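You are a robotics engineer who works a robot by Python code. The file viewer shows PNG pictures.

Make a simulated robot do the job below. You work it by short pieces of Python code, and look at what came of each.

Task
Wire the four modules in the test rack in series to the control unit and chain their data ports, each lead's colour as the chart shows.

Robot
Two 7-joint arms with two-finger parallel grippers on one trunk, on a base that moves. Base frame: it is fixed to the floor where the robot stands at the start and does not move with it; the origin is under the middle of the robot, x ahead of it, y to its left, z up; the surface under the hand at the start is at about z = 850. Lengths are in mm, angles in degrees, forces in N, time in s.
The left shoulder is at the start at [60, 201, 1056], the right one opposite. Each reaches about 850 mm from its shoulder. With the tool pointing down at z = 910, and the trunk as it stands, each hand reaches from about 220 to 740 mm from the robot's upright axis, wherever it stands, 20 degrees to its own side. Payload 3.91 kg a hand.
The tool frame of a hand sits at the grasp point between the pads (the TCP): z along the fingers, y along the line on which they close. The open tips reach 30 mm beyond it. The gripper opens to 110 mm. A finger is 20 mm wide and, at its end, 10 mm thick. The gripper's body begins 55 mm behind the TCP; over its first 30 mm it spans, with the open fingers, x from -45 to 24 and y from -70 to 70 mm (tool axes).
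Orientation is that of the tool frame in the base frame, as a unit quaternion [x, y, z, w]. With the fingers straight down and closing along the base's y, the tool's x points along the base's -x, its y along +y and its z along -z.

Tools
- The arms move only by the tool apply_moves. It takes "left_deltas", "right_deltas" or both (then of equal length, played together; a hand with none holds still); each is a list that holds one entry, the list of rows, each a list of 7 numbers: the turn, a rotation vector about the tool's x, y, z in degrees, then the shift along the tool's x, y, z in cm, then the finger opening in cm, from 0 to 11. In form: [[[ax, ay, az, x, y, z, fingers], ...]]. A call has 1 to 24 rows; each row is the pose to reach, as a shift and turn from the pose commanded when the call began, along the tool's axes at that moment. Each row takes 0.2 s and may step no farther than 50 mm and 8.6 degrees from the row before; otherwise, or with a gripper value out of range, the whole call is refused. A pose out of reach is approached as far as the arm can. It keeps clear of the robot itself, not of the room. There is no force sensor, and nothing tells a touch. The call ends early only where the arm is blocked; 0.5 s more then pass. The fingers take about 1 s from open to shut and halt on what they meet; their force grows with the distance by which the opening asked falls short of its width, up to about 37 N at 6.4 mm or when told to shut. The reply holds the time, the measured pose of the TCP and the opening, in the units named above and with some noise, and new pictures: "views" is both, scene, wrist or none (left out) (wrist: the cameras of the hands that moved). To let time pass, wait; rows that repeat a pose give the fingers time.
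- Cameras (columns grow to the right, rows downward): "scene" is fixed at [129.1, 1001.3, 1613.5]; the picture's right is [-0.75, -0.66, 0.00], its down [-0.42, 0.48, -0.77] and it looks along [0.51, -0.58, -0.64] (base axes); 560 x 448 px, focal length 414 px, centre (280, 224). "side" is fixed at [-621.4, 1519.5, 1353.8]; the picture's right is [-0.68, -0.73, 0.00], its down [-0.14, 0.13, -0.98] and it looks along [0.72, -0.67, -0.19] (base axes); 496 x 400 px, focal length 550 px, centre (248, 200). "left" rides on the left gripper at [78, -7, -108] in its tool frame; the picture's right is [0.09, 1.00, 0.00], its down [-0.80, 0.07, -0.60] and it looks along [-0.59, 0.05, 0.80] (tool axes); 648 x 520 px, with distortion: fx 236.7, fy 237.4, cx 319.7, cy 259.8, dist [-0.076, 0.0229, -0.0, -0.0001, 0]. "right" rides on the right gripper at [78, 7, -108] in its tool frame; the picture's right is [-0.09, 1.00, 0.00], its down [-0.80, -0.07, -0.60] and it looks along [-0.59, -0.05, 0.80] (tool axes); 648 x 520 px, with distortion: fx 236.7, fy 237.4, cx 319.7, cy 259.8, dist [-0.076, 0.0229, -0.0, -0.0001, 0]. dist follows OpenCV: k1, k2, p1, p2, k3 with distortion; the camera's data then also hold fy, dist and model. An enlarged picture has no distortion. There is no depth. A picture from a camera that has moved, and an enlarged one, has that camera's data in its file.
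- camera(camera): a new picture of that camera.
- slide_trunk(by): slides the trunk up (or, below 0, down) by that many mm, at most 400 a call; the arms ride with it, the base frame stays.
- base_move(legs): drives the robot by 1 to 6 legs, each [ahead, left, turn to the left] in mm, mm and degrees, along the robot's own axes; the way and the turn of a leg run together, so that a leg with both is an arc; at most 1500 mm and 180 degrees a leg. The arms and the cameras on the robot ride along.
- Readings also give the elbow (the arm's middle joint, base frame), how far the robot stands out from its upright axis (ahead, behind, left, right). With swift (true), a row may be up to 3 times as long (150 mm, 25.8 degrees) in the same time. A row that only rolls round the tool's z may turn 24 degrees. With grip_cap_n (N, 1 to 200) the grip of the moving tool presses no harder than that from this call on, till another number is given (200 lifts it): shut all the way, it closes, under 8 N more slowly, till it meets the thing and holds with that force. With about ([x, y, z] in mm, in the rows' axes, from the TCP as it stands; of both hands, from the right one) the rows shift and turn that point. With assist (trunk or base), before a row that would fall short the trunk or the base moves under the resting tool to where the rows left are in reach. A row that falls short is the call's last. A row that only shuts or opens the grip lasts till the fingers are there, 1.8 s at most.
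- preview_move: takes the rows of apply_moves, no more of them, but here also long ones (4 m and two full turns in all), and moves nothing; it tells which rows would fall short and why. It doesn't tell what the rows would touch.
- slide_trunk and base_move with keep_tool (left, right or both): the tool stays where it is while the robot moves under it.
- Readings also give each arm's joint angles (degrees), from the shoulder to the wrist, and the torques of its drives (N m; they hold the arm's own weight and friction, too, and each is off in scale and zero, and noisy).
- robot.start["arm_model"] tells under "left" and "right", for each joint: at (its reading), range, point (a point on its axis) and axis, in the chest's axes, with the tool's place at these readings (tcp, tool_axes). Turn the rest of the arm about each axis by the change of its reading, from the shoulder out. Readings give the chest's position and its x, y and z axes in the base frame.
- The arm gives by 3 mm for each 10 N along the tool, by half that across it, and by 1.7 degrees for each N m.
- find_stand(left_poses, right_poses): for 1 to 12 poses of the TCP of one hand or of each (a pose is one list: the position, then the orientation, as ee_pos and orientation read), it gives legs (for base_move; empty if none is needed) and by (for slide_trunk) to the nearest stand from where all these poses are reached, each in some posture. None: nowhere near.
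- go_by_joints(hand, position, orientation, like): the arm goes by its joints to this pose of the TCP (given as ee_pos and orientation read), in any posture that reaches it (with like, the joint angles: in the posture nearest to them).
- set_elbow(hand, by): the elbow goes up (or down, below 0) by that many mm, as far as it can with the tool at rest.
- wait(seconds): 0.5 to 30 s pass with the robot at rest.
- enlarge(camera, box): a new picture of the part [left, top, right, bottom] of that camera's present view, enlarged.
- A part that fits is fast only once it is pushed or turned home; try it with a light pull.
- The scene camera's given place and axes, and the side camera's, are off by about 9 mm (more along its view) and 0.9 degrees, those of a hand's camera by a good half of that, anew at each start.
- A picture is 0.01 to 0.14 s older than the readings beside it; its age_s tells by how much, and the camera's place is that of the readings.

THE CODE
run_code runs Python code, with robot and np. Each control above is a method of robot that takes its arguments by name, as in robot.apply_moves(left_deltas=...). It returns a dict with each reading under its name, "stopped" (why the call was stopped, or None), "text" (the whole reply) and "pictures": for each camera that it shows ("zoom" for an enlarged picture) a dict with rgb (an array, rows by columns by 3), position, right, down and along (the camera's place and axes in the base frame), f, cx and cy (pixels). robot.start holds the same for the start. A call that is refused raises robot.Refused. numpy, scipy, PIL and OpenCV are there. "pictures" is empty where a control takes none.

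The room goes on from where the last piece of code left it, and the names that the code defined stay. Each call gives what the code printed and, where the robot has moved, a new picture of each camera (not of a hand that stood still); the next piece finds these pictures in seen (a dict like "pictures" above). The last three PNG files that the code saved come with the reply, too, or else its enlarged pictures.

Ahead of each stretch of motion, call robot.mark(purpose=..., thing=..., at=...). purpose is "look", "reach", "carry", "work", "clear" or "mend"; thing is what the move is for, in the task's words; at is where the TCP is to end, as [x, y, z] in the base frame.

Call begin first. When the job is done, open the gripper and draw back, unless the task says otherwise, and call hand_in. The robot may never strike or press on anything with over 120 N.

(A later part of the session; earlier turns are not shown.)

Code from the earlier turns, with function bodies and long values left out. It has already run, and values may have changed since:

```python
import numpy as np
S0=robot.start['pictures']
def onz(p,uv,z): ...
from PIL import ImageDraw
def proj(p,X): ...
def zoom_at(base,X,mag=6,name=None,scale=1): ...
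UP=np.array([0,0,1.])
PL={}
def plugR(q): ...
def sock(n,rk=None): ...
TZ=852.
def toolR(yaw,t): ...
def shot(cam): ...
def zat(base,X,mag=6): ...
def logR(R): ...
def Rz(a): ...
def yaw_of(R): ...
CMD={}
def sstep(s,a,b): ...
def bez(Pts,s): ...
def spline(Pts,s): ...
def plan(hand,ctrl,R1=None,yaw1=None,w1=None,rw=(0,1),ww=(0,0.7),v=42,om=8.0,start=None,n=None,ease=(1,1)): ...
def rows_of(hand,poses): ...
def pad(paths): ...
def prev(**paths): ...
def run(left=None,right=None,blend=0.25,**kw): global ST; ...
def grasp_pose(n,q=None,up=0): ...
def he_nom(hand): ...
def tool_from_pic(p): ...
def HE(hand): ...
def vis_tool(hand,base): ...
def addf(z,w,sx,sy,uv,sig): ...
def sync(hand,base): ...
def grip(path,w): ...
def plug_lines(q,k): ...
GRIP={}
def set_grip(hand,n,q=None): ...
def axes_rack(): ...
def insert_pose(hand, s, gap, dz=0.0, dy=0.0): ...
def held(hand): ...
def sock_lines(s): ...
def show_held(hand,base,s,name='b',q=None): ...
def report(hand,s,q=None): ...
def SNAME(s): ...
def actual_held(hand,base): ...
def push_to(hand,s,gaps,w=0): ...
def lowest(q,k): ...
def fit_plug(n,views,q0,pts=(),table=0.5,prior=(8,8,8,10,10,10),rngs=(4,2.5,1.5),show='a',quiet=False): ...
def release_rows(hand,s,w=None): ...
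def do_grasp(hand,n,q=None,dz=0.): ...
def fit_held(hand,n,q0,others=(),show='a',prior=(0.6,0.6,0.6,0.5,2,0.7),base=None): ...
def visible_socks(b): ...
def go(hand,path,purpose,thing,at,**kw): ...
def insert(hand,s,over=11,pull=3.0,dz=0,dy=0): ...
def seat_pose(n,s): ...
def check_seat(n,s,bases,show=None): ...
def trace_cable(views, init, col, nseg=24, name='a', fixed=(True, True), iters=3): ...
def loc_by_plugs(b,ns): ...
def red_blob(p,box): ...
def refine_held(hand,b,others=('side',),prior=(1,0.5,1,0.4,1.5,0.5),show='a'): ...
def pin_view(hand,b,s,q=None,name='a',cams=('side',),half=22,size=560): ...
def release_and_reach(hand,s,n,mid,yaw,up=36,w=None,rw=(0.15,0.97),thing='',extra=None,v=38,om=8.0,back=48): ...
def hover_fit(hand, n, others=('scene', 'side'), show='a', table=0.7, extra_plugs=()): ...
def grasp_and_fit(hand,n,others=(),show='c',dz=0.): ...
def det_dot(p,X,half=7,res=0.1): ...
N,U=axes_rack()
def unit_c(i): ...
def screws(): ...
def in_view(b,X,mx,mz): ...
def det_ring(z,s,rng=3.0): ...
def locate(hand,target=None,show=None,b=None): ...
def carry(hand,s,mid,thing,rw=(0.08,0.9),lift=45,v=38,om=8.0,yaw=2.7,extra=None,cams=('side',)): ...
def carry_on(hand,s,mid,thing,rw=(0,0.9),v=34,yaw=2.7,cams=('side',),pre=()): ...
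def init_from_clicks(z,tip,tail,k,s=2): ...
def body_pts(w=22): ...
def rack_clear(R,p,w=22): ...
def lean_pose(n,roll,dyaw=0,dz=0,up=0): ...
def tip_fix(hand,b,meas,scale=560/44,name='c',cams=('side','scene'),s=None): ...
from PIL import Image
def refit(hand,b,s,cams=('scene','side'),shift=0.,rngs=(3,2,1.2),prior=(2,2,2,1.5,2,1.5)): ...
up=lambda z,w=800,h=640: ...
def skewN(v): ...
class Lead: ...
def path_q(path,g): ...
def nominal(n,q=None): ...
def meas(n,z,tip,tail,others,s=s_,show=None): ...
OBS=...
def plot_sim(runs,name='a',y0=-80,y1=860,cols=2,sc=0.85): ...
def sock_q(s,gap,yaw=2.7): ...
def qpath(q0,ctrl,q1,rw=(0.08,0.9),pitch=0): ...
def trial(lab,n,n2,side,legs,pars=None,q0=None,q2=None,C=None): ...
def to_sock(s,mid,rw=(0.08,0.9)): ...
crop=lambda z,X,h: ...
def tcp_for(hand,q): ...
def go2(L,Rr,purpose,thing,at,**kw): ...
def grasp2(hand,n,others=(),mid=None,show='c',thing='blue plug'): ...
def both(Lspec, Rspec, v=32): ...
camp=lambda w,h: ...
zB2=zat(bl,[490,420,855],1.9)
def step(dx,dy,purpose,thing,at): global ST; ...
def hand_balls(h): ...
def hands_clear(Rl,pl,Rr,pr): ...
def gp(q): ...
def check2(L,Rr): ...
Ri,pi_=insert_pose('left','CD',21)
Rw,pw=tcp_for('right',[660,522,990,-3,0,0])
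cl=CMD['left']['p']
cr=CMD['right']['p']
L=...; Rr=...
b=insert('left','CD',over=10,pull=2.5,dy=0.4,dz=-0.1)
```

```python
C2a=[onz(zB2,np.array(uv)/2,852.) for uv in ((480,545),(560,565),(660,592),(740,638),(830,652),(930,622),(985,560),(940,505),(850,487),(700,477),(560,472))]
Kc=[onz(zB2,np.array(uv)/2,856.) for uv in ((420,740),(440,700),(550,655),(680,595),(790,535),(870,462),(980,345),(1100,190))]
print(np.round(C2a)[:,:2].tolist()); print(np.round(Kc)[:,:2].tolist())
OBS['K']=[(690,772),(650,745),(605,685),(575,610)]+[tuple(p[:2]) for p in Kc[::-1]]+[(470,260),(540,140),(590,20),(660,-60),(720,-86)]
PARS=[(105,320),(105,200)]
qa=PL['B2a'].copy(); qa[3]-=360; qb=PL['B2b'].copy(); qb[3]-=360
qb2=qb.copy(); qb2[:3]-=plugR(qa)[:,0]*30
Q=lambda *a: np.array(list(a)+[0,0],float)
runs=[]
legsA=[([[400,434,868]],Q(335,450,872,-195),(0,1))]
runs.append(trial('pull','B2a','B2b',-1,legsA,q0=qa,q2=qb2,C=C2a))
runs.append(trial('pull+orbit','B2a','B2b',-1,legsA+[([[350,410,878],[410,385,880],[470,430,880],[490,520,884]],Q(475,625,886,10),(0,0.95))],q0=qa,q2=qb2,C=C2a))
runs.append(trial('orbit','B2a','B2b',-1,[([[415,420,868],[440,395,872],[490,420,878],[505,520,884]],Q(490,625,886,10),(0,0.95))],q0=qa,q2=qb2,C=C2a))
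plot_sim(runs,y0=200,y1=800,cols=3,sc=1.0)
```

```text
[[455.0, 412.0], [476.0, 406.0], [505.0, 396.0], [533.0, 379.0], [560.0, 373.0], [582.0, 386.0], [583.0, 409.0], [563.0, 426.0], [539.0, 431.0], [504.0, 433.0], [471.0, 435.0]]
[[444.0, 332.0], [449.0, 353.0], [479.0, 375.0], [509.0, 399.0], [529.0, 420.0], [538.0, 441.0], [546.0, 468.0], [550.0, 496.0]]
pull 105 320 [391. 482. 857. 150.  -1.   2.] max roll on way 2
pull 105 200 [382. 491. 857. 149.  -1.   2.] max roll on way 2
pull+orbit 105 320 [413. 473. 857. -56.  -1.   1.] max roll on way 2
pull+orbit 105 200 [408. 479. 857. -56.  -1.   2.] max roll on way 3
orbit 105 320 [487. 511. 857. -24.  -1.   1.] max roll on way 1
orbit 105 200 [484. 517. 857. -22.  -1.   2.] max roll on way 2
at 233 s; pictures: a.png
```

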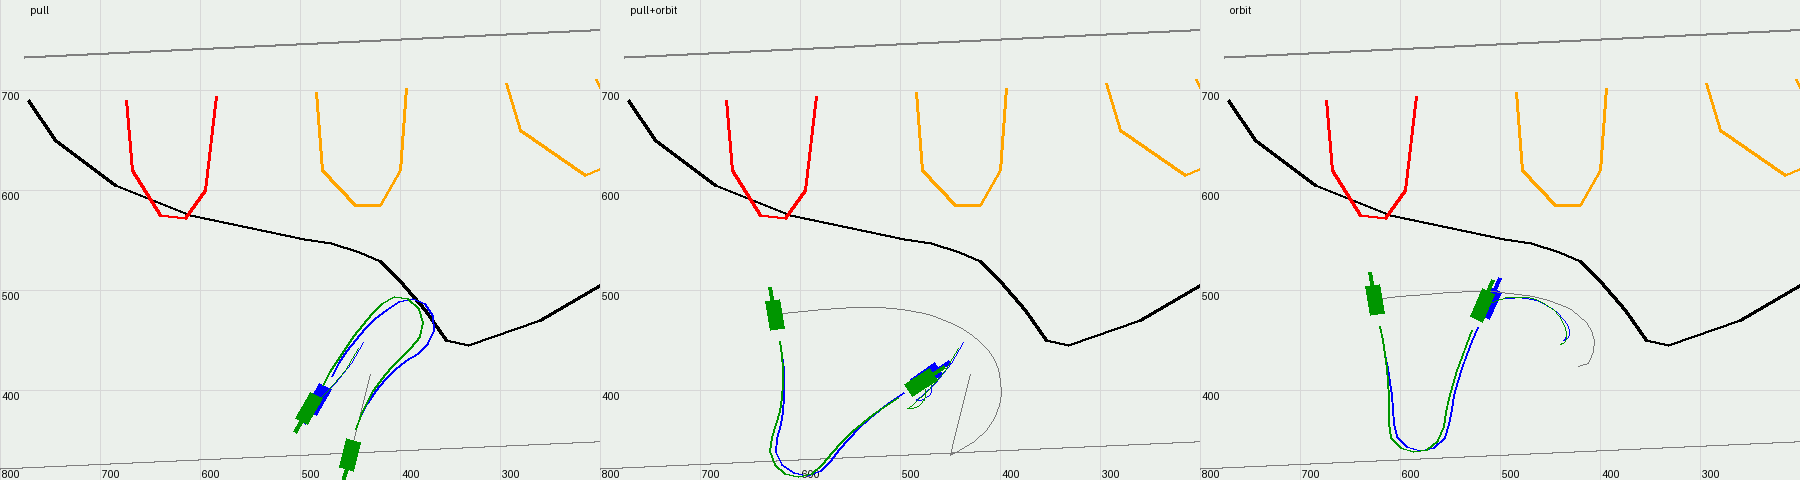

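```python
f_=plugR(qa)[:,0]; l_=plugR(qa)[:,1]
for dy_ in (0,-12):
  for d_ in (32,42):
    q1=qb.copy(); q1[:3]-=f_*d_; q1[3]+=dy_
    lab,outs=trial(f'back {d_} turn {dy_}','B2b','B2a',+1,[([],q1,(0,1))],q0=qb,q2=qa,C=C2a[::-1])
    print('   B2a moved (fwd,left,yaw)',[((o[-1][2][:3]-qa[:3])@f_).round(1) for o in outs],[((o[-1][2][:3]-qa[:3])@l_).round(1) for o in outs],[round(o[-1][2][3]-qa[3]-360) for o in outs])
```

```text
back 32 turn 0 105 320 [439. 422. 857. 157.  -2.   0.] max roll on way 0
back 32 turn 0 105 200 [446. 420. 857. 158.  -4.   0.] max roll on way 0
   B2a moved (fwd,left,yaw) [np.float64(-11.3), np.float64(-18.5)] [np.float64(0.3), np.float64(-0.5)] [-5, -4]
back 42 turn 0 105 320 [444. 421. 857. 155.  -2.   0.] max roll on way 0
back 42 turn 0 105 200 [453. 419. 857. 156.  -4.   0.] max roll on way 0
   B2a moved (fwd,left,yaw) [np.float64(-17.1), np.float64(-26.2)] [np.float64(-0.2), np.float64(-1.1)] [-7, -6]
back 32 turn -12 105 320 [440. 422. 857. 150.  -2.   0.] max roll on way 0
back 32 turn -12 105 200 [449. 419. 857. 153.  -4.   0.] max roll on way 0
   B2a moved (fwd,left,yaw) [np.float64(-12.8), np.float64(-22.0)] [np.float64(-0.4), np.float64(-0.6)] [-12, -9]
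back 42 turn -12 105 320 [446. 420. 857. 148.  -2.   0.] max roll on way 0
back 42 turn -12 105 200 [456. 417. 857. 151.  -4.   0.] max roll on way 0
   B2a moved (fwd,left,yaw) [np.float64(-18.3), np.float64(-29.4)] [np.float64(-0.4), np.float64(-0.7)] [-14, -11]
at 233 s; pictures: none, as the robot has not moved
```

```python
rel=release_rows('left','CD'); c=rel[-1]
L=rel+plan('left',[c['p']-c['R'][:,2]*50,[600,705,1062],[480,668,1012],[408,620,965]],toolR(-110,16),-110,20,rw=(0.2,1.0),ww=(0.3,0.9),start=c,v=38)
Ri,pi_=insert_pose('right','1I',21)
Rr=[dict(CMD['right'])]*9+plan('right',[pi_-N*24+[0,-8,3],pi_],Ri,2.7,v=20)
P_=pad({'left':L,'right':Rr}); print(len(L),len(Rr),[hands_clear(a['R'],a['p'],b_['R'],b_['p']) for a,b_ in zip(P_['left'],P_['right'])])
go2(L,Rr,'carry','other plug of the blue lead to module 1 IN; the left hand draws back',insert_pose('right','1I',0.4)[1])
PL['B4a']=check_seat('B4a','CD',[S0['scene'],S0['side']])
b=locate('right'); sync('right',b); report('right','1I'); q=refit('right',b,'1I',rngs=(1.5,1.0),prior=(1,1,1,1,1,1))
```

```text
20 15 [35, 35, 35, 38, 44, 45, 46, 53, 66, 64, 62, 66, 66, 60, 60, 63, 71, 84, 95, 100]
{'left': 20, 'right': 20} every row is in reach
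t=238.1 left rows=20 pos=[406.8 620.8 966.2] err=[-1.2  0.8  1.2] rot err=[-0.2  -0.12  0.2 ] w=20.8 q=[ 30.  27.  54. 120. -30.  54. -67.] chest z=1052.9
t=238.1 right rows=20 pos=[ 694.2  584.4 1003.7] err=[-0.37  0.83 -0.89] rot err=[ 0.11 -0.1   0.17] w=14.8 q=[-36.  64. -14.  46. -13.  66.  29.] chest z=1052.9
CD offset from seated (N,U,z) [ 0.39  0.41 -0.08] angles [-0.31 -0.06 -0.71] inliers 49
right71 [ 0.01  0.08 -0.   -1.6   0.05 -0.93] sd [0.5  0.66 0.52] {'s0Rb': 0.2, 's1Lb': 0.2, 's2Lt': 0.1, 's2Lb': 0.2}
sync right [-0.33  0.48 -1.07] [ 0.02 -0.22  0.02]
tip (N,U,z) [-8.28  0.77 -1.12] front [-21.28   0.75  -1.18] ang [ 0.07 -0.25  0.03]
B4b [705.39 584.71 978.25   2.86   0.23   0.09] sd [0.34 0.13 0.25 0.62 0.75 0.87] low 120.9 [(54, 0.19), (16, 0.19), (20, 0.2)]
grip [-3.85 -0.08 27.19] [0.11 0.36 0.06]
tip (N,U,z) [-8.36  0.84 -0.92] front [-21.36   0.81  -0.86] ang [0.14 0.23 0.09]
at 238 s; pictures: scene, right, left, side, c.png, a.png
```

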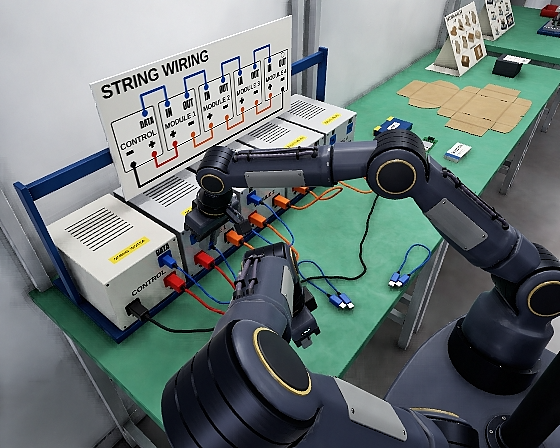

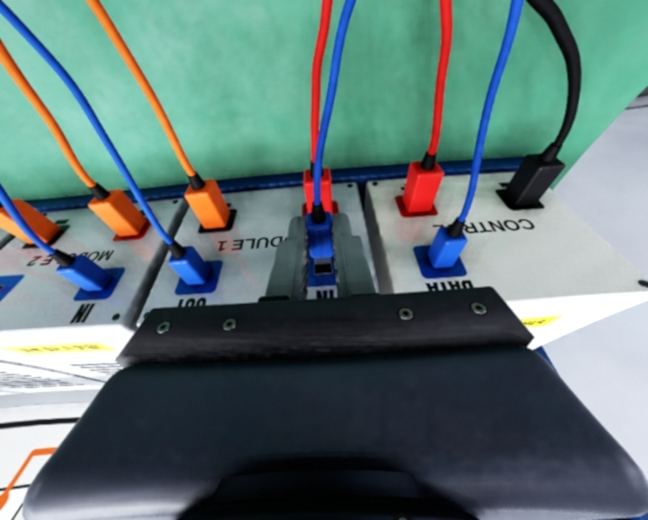

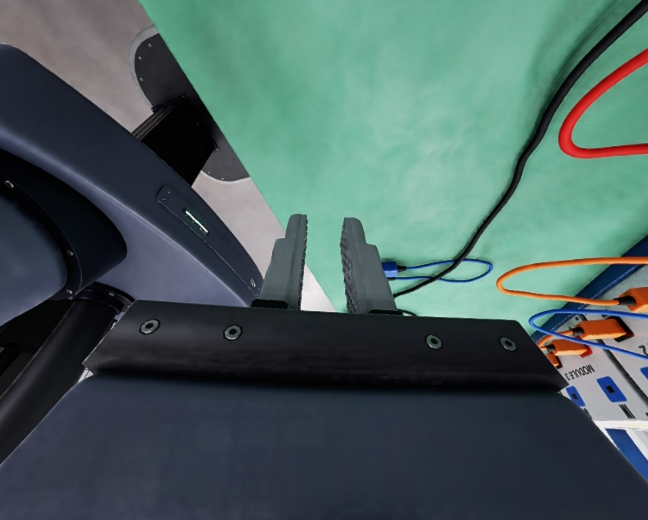

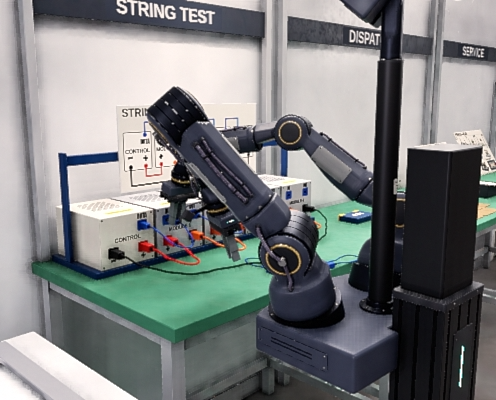

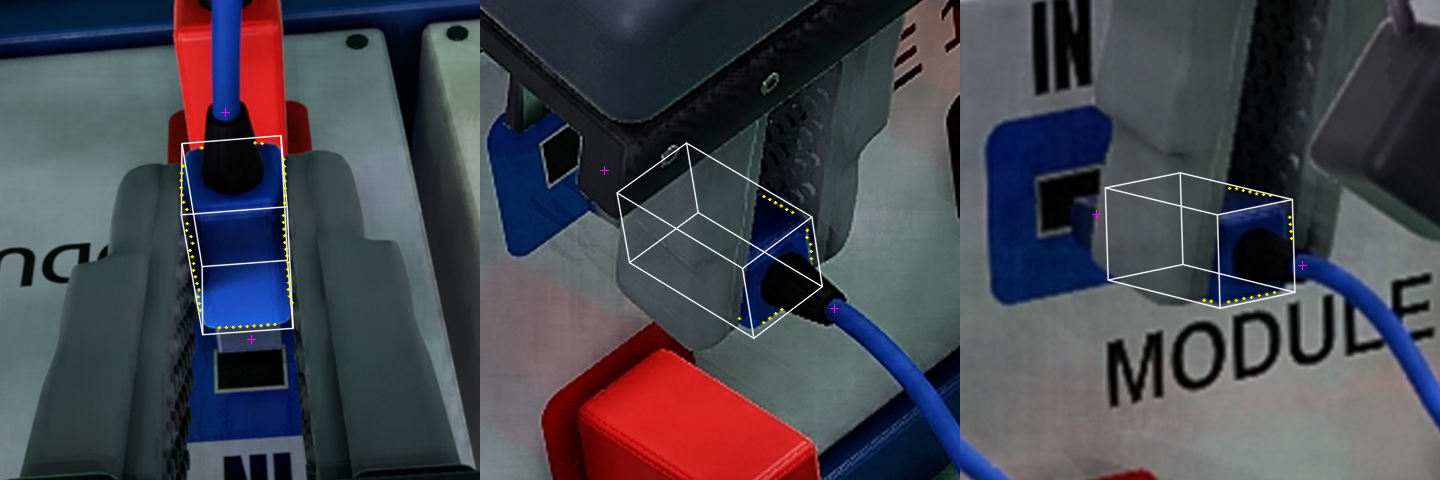

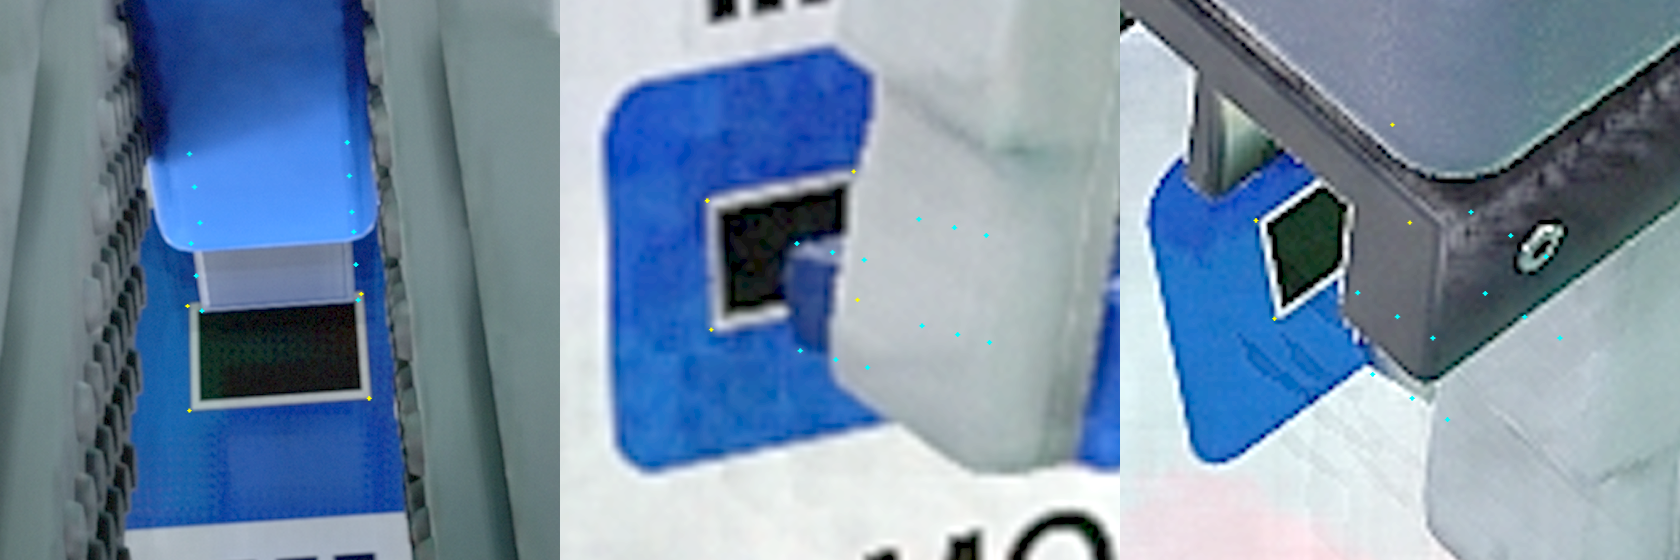

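```python
r=prev(right=push_to('right','1I',[15,3,-10])); assert 'every row' in r['text']
b=insert('right','1I',over=10,pull=2.5,dz=0.1)
# plan for the lead under the black cable
f_=plugR(qa)[:,0]; l_=plugR(qa)[:,1]
qa2=qa.copy(); qa2[:3]+=l_*22; qa2[3]+=3
C2s=[np.array(p)+l_*22*max(0,1-i/4) for i,p in enumerate(C2a)]
runs=[]
for lab,legs in (('1',[([[385,418,868],[345,415,874],[345,385,878],[400,362,882],[460,410,884],[488,510,884]],Q(485,625,886,-2),(0.12,0.95))]),
                 ('2',[([[385,420,868],[355,420,874],[372,385,880],[430,385,884],[478,450,884],[492,530,884]],Q(490,630,886,-5),(0.10,0.95))]),
                 ('3',[([[385,425,868],[360,440,874],[385,430,880],[440,430,884],[490,490,884],[500,570,884]],Q(490,660,886,-5),(0.10,0.95))])):
    runs.append(trial(lab,'B2a','B2b',-1,legs,q0=qa2,q2=qb,C=C2s)); print('   clear',[hands_clear(*gp(legs[-1][1]),*gp(o[-1][2])) for o in runs[-1][1]])
plot_sim(runs,y0=200,y1=800,cols=3,sc=1.0)
```

```text
{'right': 3} every row is in reach
t=240.3 right rows=9 pos=[ 715.6  584.4 1003.8] err=[ 2.68 -0.04 -0.35] rot err=[ 0.27 -0.19  0.26] w=14.8 q=[-34.  68. -14.  38. -12.  69.  27.] chest z=1053.7
torque change [-0.93 -0.8   0.07  1.74  0.16  1.34  0.09]
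right72 [ 0.01  0.02 -0.   -1.25 -0.18  0.32] sd [0.45 0.61 0.44] {'s0Rb': 0.1, 's1Lb': 0.1, 's1Rt': 0.2, 's2Lt': 0.1, 's2Lb': 0.3}
tool vs cmd (N,U,z) [1.84 0.08 0.19] [ 0.24 -0.15  0.23]
tip (N,U,z) [12.41  0.34  0.4 ] front [-0.59  0.28  0.37] ang [ 0.23 -0.16  0.23]
1 105 320 [430. 461. 857. -54.  -1.   1.] max roll on way 2
1 105 200 [426. 465. 857. -55.  -1.   2.] max roll on way 4
   clear [16, 11]
2 105 320 [441. 464. 857. -53.  -1.   1.] max roll on way 2
2 105 200 [437. 472. 857. -53.  -1.   2.] max roll on way 3
   clear [23, 15]
3 105 320 [451. 497. 857. -51.  -1.   1.] max roll on way 3
3 105 200 [453. 514. 857. -47.  -1.   1.] max roll on way 3
   clear [20, 7]
at 240 s; pictures: scene, right, side, b.png, a.png
```

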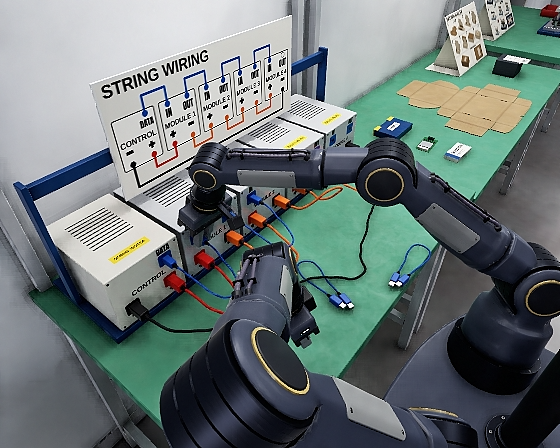

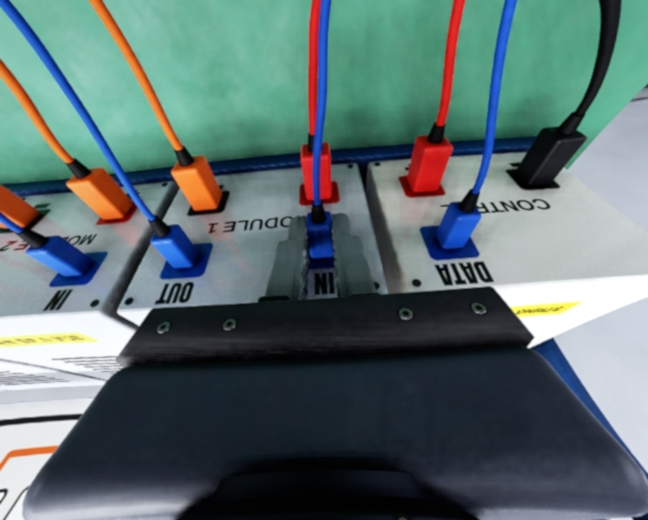

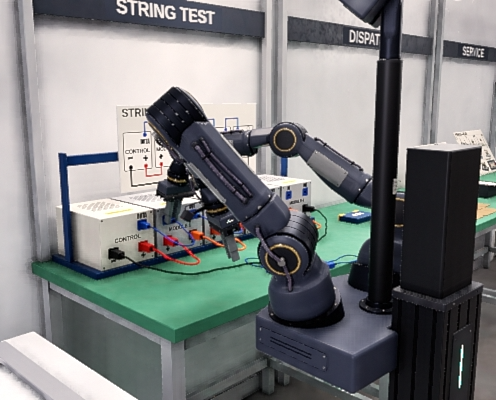

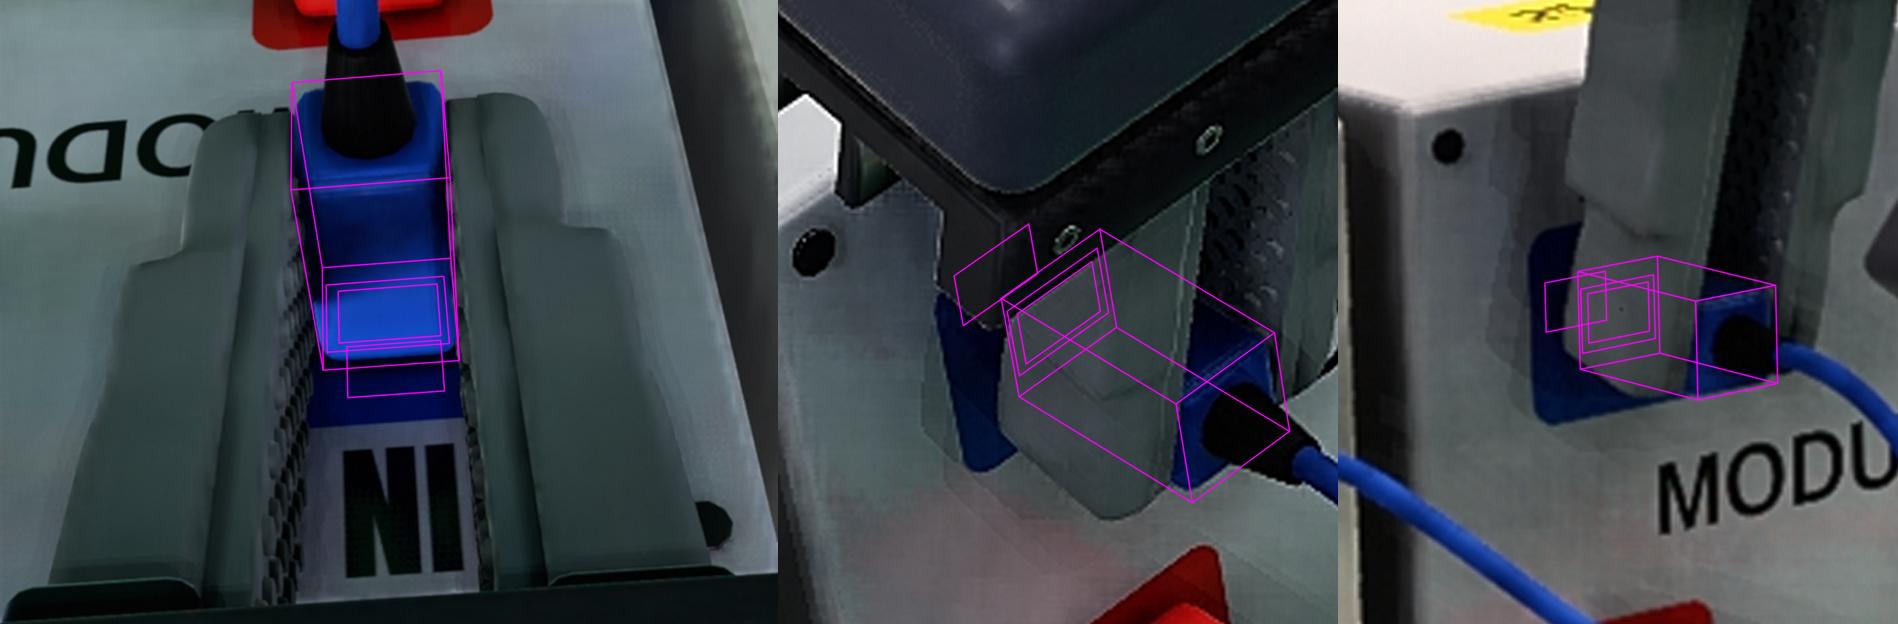

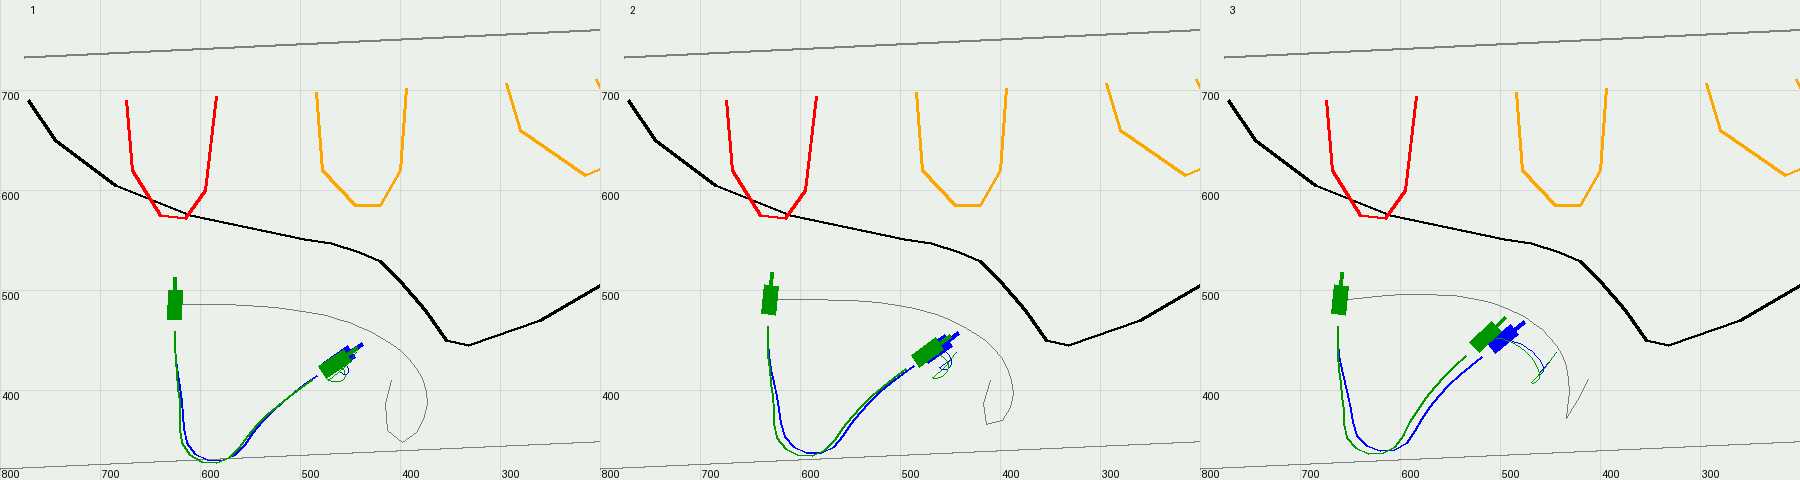

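```python
PL['B2a']=qa.copy(); PL['B2b']=qb.copy()
def fork_pose(n,back=32,up=0,dyaw=0,side=0,q=None):
    q=(PL[n] if q is None else q).copy(); q[4:]=0; q[2]=TZ+8; R=plugR(q); tip=q[:3]-R[:,0]*(back+3)+R[:,1]*side; q[3]+=dyaw; q[:3]=tip+plugR(q)[:,0]*3
    return grasp_pose(n,q,up=up)
rel=release_rows('right','1I'); c=rel[-1]; pw=np.array([470,195,1020.])
Rr=rel+plan('right',[c['p']-c['R'][:,2]*50,[630,500,1064],[525,325,1048],pw],toolR(-40,16),-40,32,rw=(0.25,0.98),start=c,v=42)
Rf,pf=fork_pose('B2a',up=36,dyaw=-2)
L=plan('left',[[430,520,962],pf+[-6,14,22],pf],Rf,-200,9,rw=(0,0.97),v=34)
L=[dict(CMD['left'])]*(23-len(L))+L
P_=pad({'left':L,'right':Rr}); print(len(L),len(Rr),[hands_clear(a['R'],a['p'],b_['R'],b_['p']) for a,b_ in zip(P_['left'],P_['right'])])
r=prev(left=L,right=Rr)
```

```text
23 16 [119, 119, 115, 107, 100, 102, 111, 125, 144, 150, 150, 154, 162, 174, 180, 176, 161, 146, 132, 119, 105, 93, 88]
{'left': 23, 'right': 23} every row is in reach
at 240 s; pictures: scene, side
```

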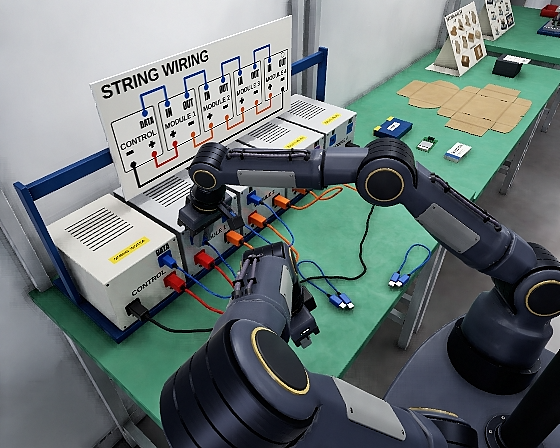

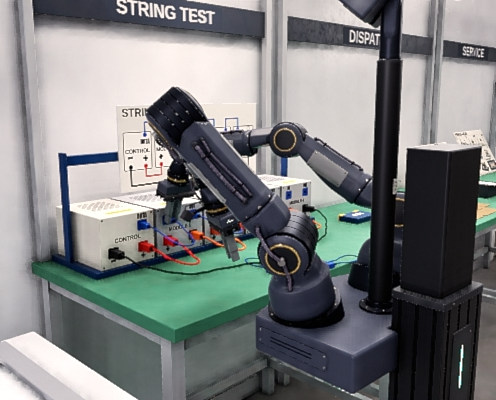

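```python
def loop_pts(sa,sb,droop=45,out=122):
    A=sock(sa)-N*43; B_=sock(sb)-N*43; t=np.linspace(0,1,41); e=np.sin(np.pi*t)**0.6
    return A+np.outer(0.5-0.5*np.cos(np.pi*t),B_-A)-np.outer(e,N)*out-np.outer(e**1.6,UP)*droop
LOOPS=[loop_pts('1O','2I'),loop_pts('CD','1I'),loop_pts('1-','2+',50,135),loop_pts('C+','1+',50,135),loop_pts('3-','4+',50,135),np.array([[707,294,914],[660,285,925],[630,250,955],[615,215,973],[630,180,965],[670,200,935],[711,204,914.]])]
def loop_clear(h,R,p):
    A=hand_balls(h); a=p+A[:,:3]@R.T; X=np.vstack(LOOPS); return int((np.linalg.norm(a[:,None]-X[None],axis=2)-A[:,3][:,None]).min()-3)
print([loop_clear('left',w['R'],w['p']) for w in L[8:]],loop_clear('left',*fork_pose('B2a',dyaw=-2)),[loop_clear('right',w['R'],w['p']) for w in Rr])
assert min(loop_clear('left',w['R'],w['p']) for w in L)>10
go2(L,Rr,'reach','blue lead for module 2 OUT to module 3 IN; the right hand lets go',fork_pose('B2a')[1])
PL['B4b']=check_seat('B4b','1I',[S0['side']])
b=hover_fit('left','B2a',others=())
za_=zat(b,PL['B2a'][:3]-f_*20,3); Image.fromarray(za_['rgb']).resize((1296,1040),Image.LANCZOS).save('c.png')
```

```text
[132, 129, 127, 116, 103, 95, 89, 87, 91, 78, 64, 56, 49, 41, 36] 14 [14, 14, 16, 29, 50, 53, 60, 68, 77, 79, 96, 115, 109, 107, 113, 117]
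{'left': 23, 'right': 23} every row is in reach
t=246.4 left rows=23 pos=[469.7 413.3 920.2] err=[0.8  1.2  1.21] rot err=[-0.1  -0.    0.28] w=9.8 q=[ -12.   72.   52.   75.  -52.   89. -127.] chest z=1053.1
t=246.4 right rows=23 pos=[ 470.8  194.6 1023. ] err=[ 0.8 -0.4  3. ] rot err=[0.12 0.2  0.24] w=31.9 q=[-34.   7. -40. 113. -32.  49.  50.] chest z=1053.1
1I offset from seated (N,U,z) [-0.61 -0.14  0.32] angles [-0.29  0.26  0.18] inliers 25
sync left [-0.05 -0.59  0.79] [-0.04  0.09  0.13]
B2a [ 427.83  425.58  857.32 -197.96    0.32   -0.3 ] sd [1.25 1.   0.69 0.91 1.61 1.68] low -0.1 hand edges 32 0.04
at 246 s; pictures: scene, right, left, side, a.png, c.png
```

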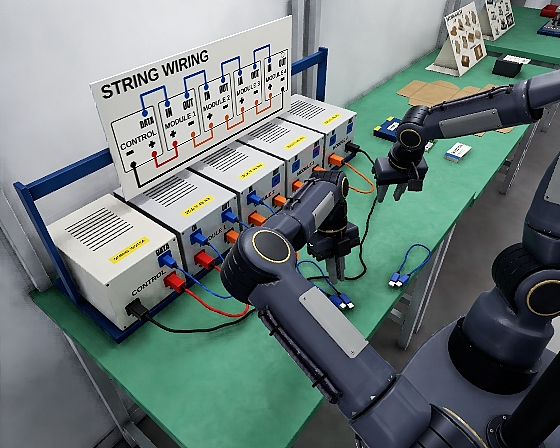

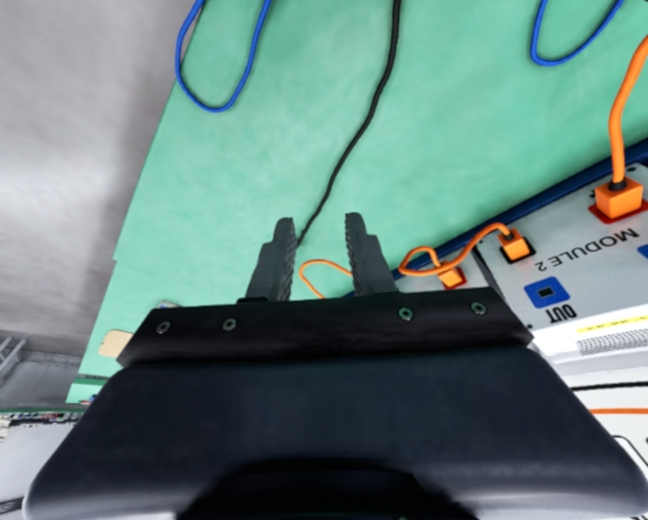

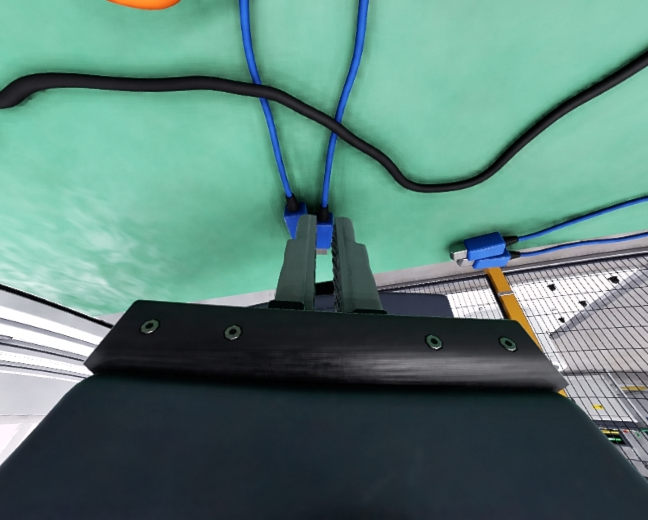

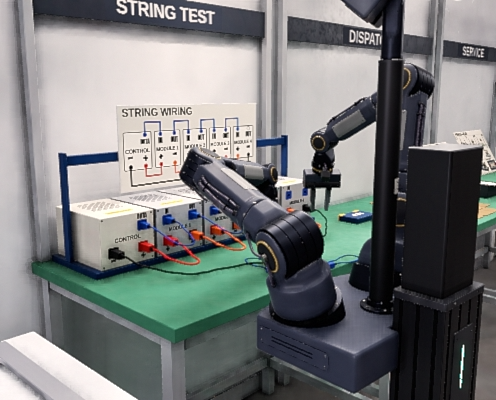

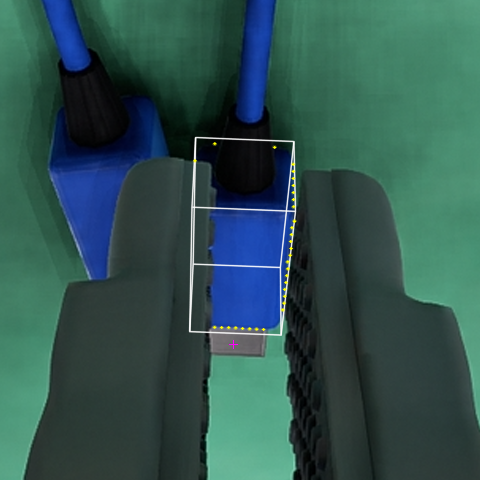

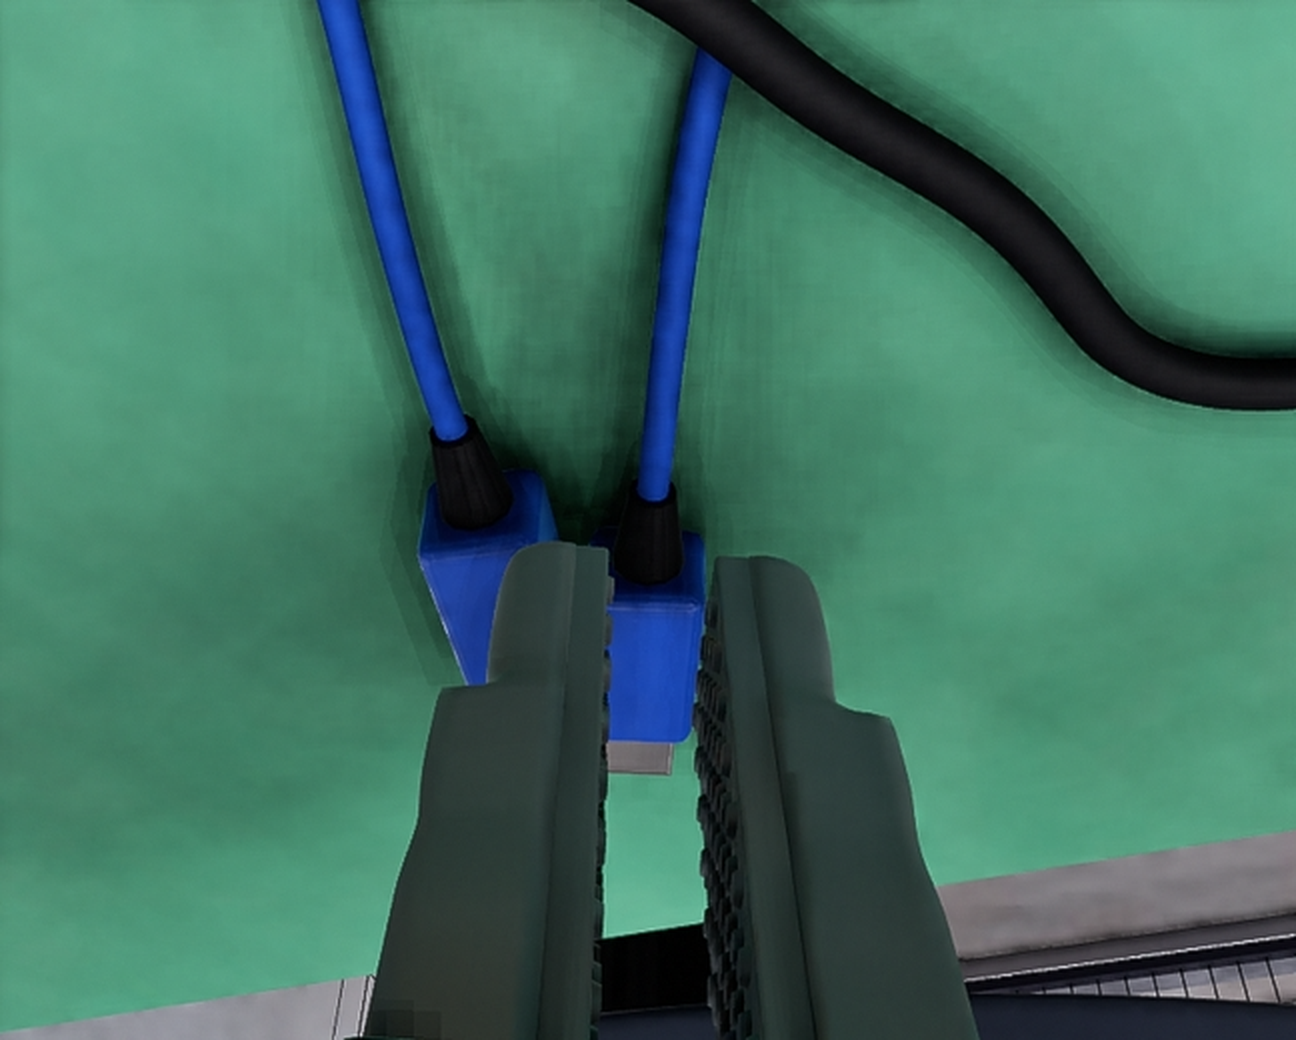

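```python
def footprint(z,poses,name='c',zs=(853,)):
    im=Image.fromarray(z['rgb']).resize((1296,1040),Image.LANCZOS); d=ImageDraw.Draw(im)
    for (R,p,w),col in zip(poses,['yellow','magenta','cyan','red']):
        for sg in(1,-1):
            pts=np.array([[x,sg*(w/2+t),28] for x,t in((-10,0),(10,0),(10,10),(-10,10),(-10,0))]); X=p+pts@R.T; X[:,2]=855
            d.line([tuple(u) for u in proj(z,X)*2],fill=col,width=2)
    im.save(name+'.png')
Rf,pf=fork_pose('B2a',back=33,dyaw=-1); Rs,ps=fork_pose('B2a',back=31,dyaw=9,side=19)
qe=PL['B2a'].copy(); qe[:3]+=l_*19+f_*2; qe[3]+=-2
footprint(za_,[(Rf,pf,9.8),(Rs,ps,9.8),(*grasp_pose('B2a',qe),26)]); print(pf,ps)
```

```text
[469.74 411.84 882.99] [462.32 395.76 882.99]
at 246 s; pictures: c.png
```

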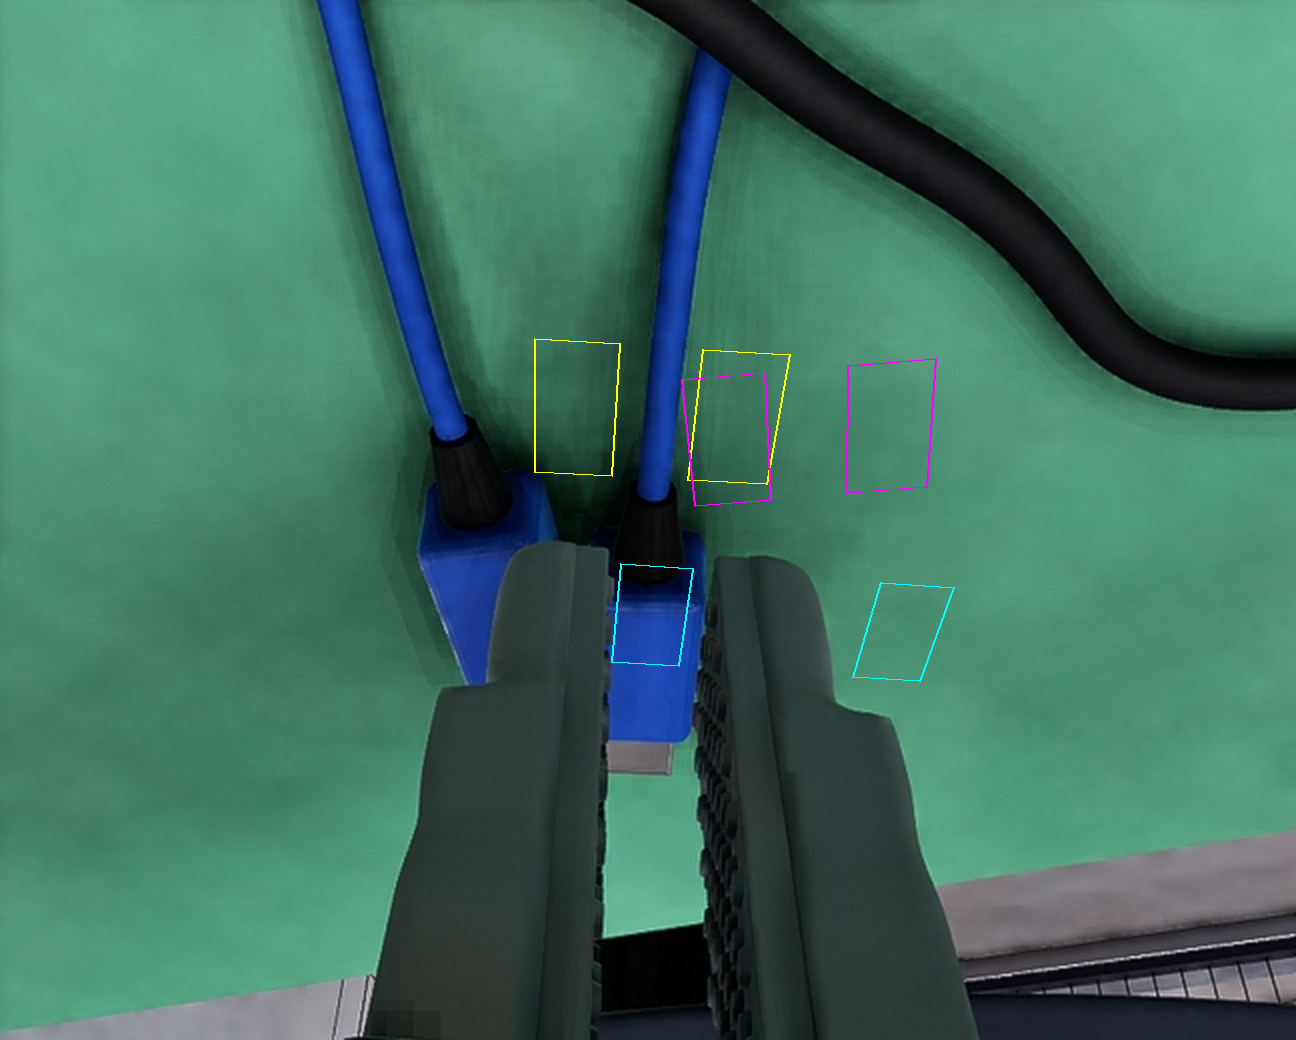

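```python
def fork_slide(hand,n,side,dyaw,back=33,fwd=3,dy0=0,thing='',wopen=26):
    Rf,pf=fork_pose(n,back=back,dyaw=dy0); Rs,ps=fork_pose(n,back=back-fwd,dyaw=dyaw,side=side)
    p1=plan(hand,[pf+[0,0,14],pf],Rf,v=14,rw=(0,0.6)); p2=plan(hand,[ps],Rs,w1=5,ww=(0,0.05),start=p1[-1],n=4)
    path=p1+p2+[dict(p2[-1],w=wopen)]
    return go(hand,path,'work',thing,ps,blend=0)
fork_slide('left','B2a',24,10,dy0=-1,thing='slide one plug of the blue lead clear of the other')
b=shot('left'); za_=zat(b,PL['B2a'][:3]+l_*18,3); Image.fromarray(za_['rgb']).resize((1296,1040),Image.LANCZOS).save('c.png')
zs=zoom_at(S0['scene'],[435,415,857],6,'a',1.6)
```

```text
{'left': 10} every row is in reach
t=248.8 left rows=10 pos=[459.3 391.1 882.9] err=[-0.54 -0.35 -0.09] rot err=[-0.02 -0.1  -0.37] w=26.0 q=[ -12.   76.   49.   76.  -52.   82. -115.] chest z=1051.4
at 249 s; pictures: scene, left, side, c.png, a.png
```

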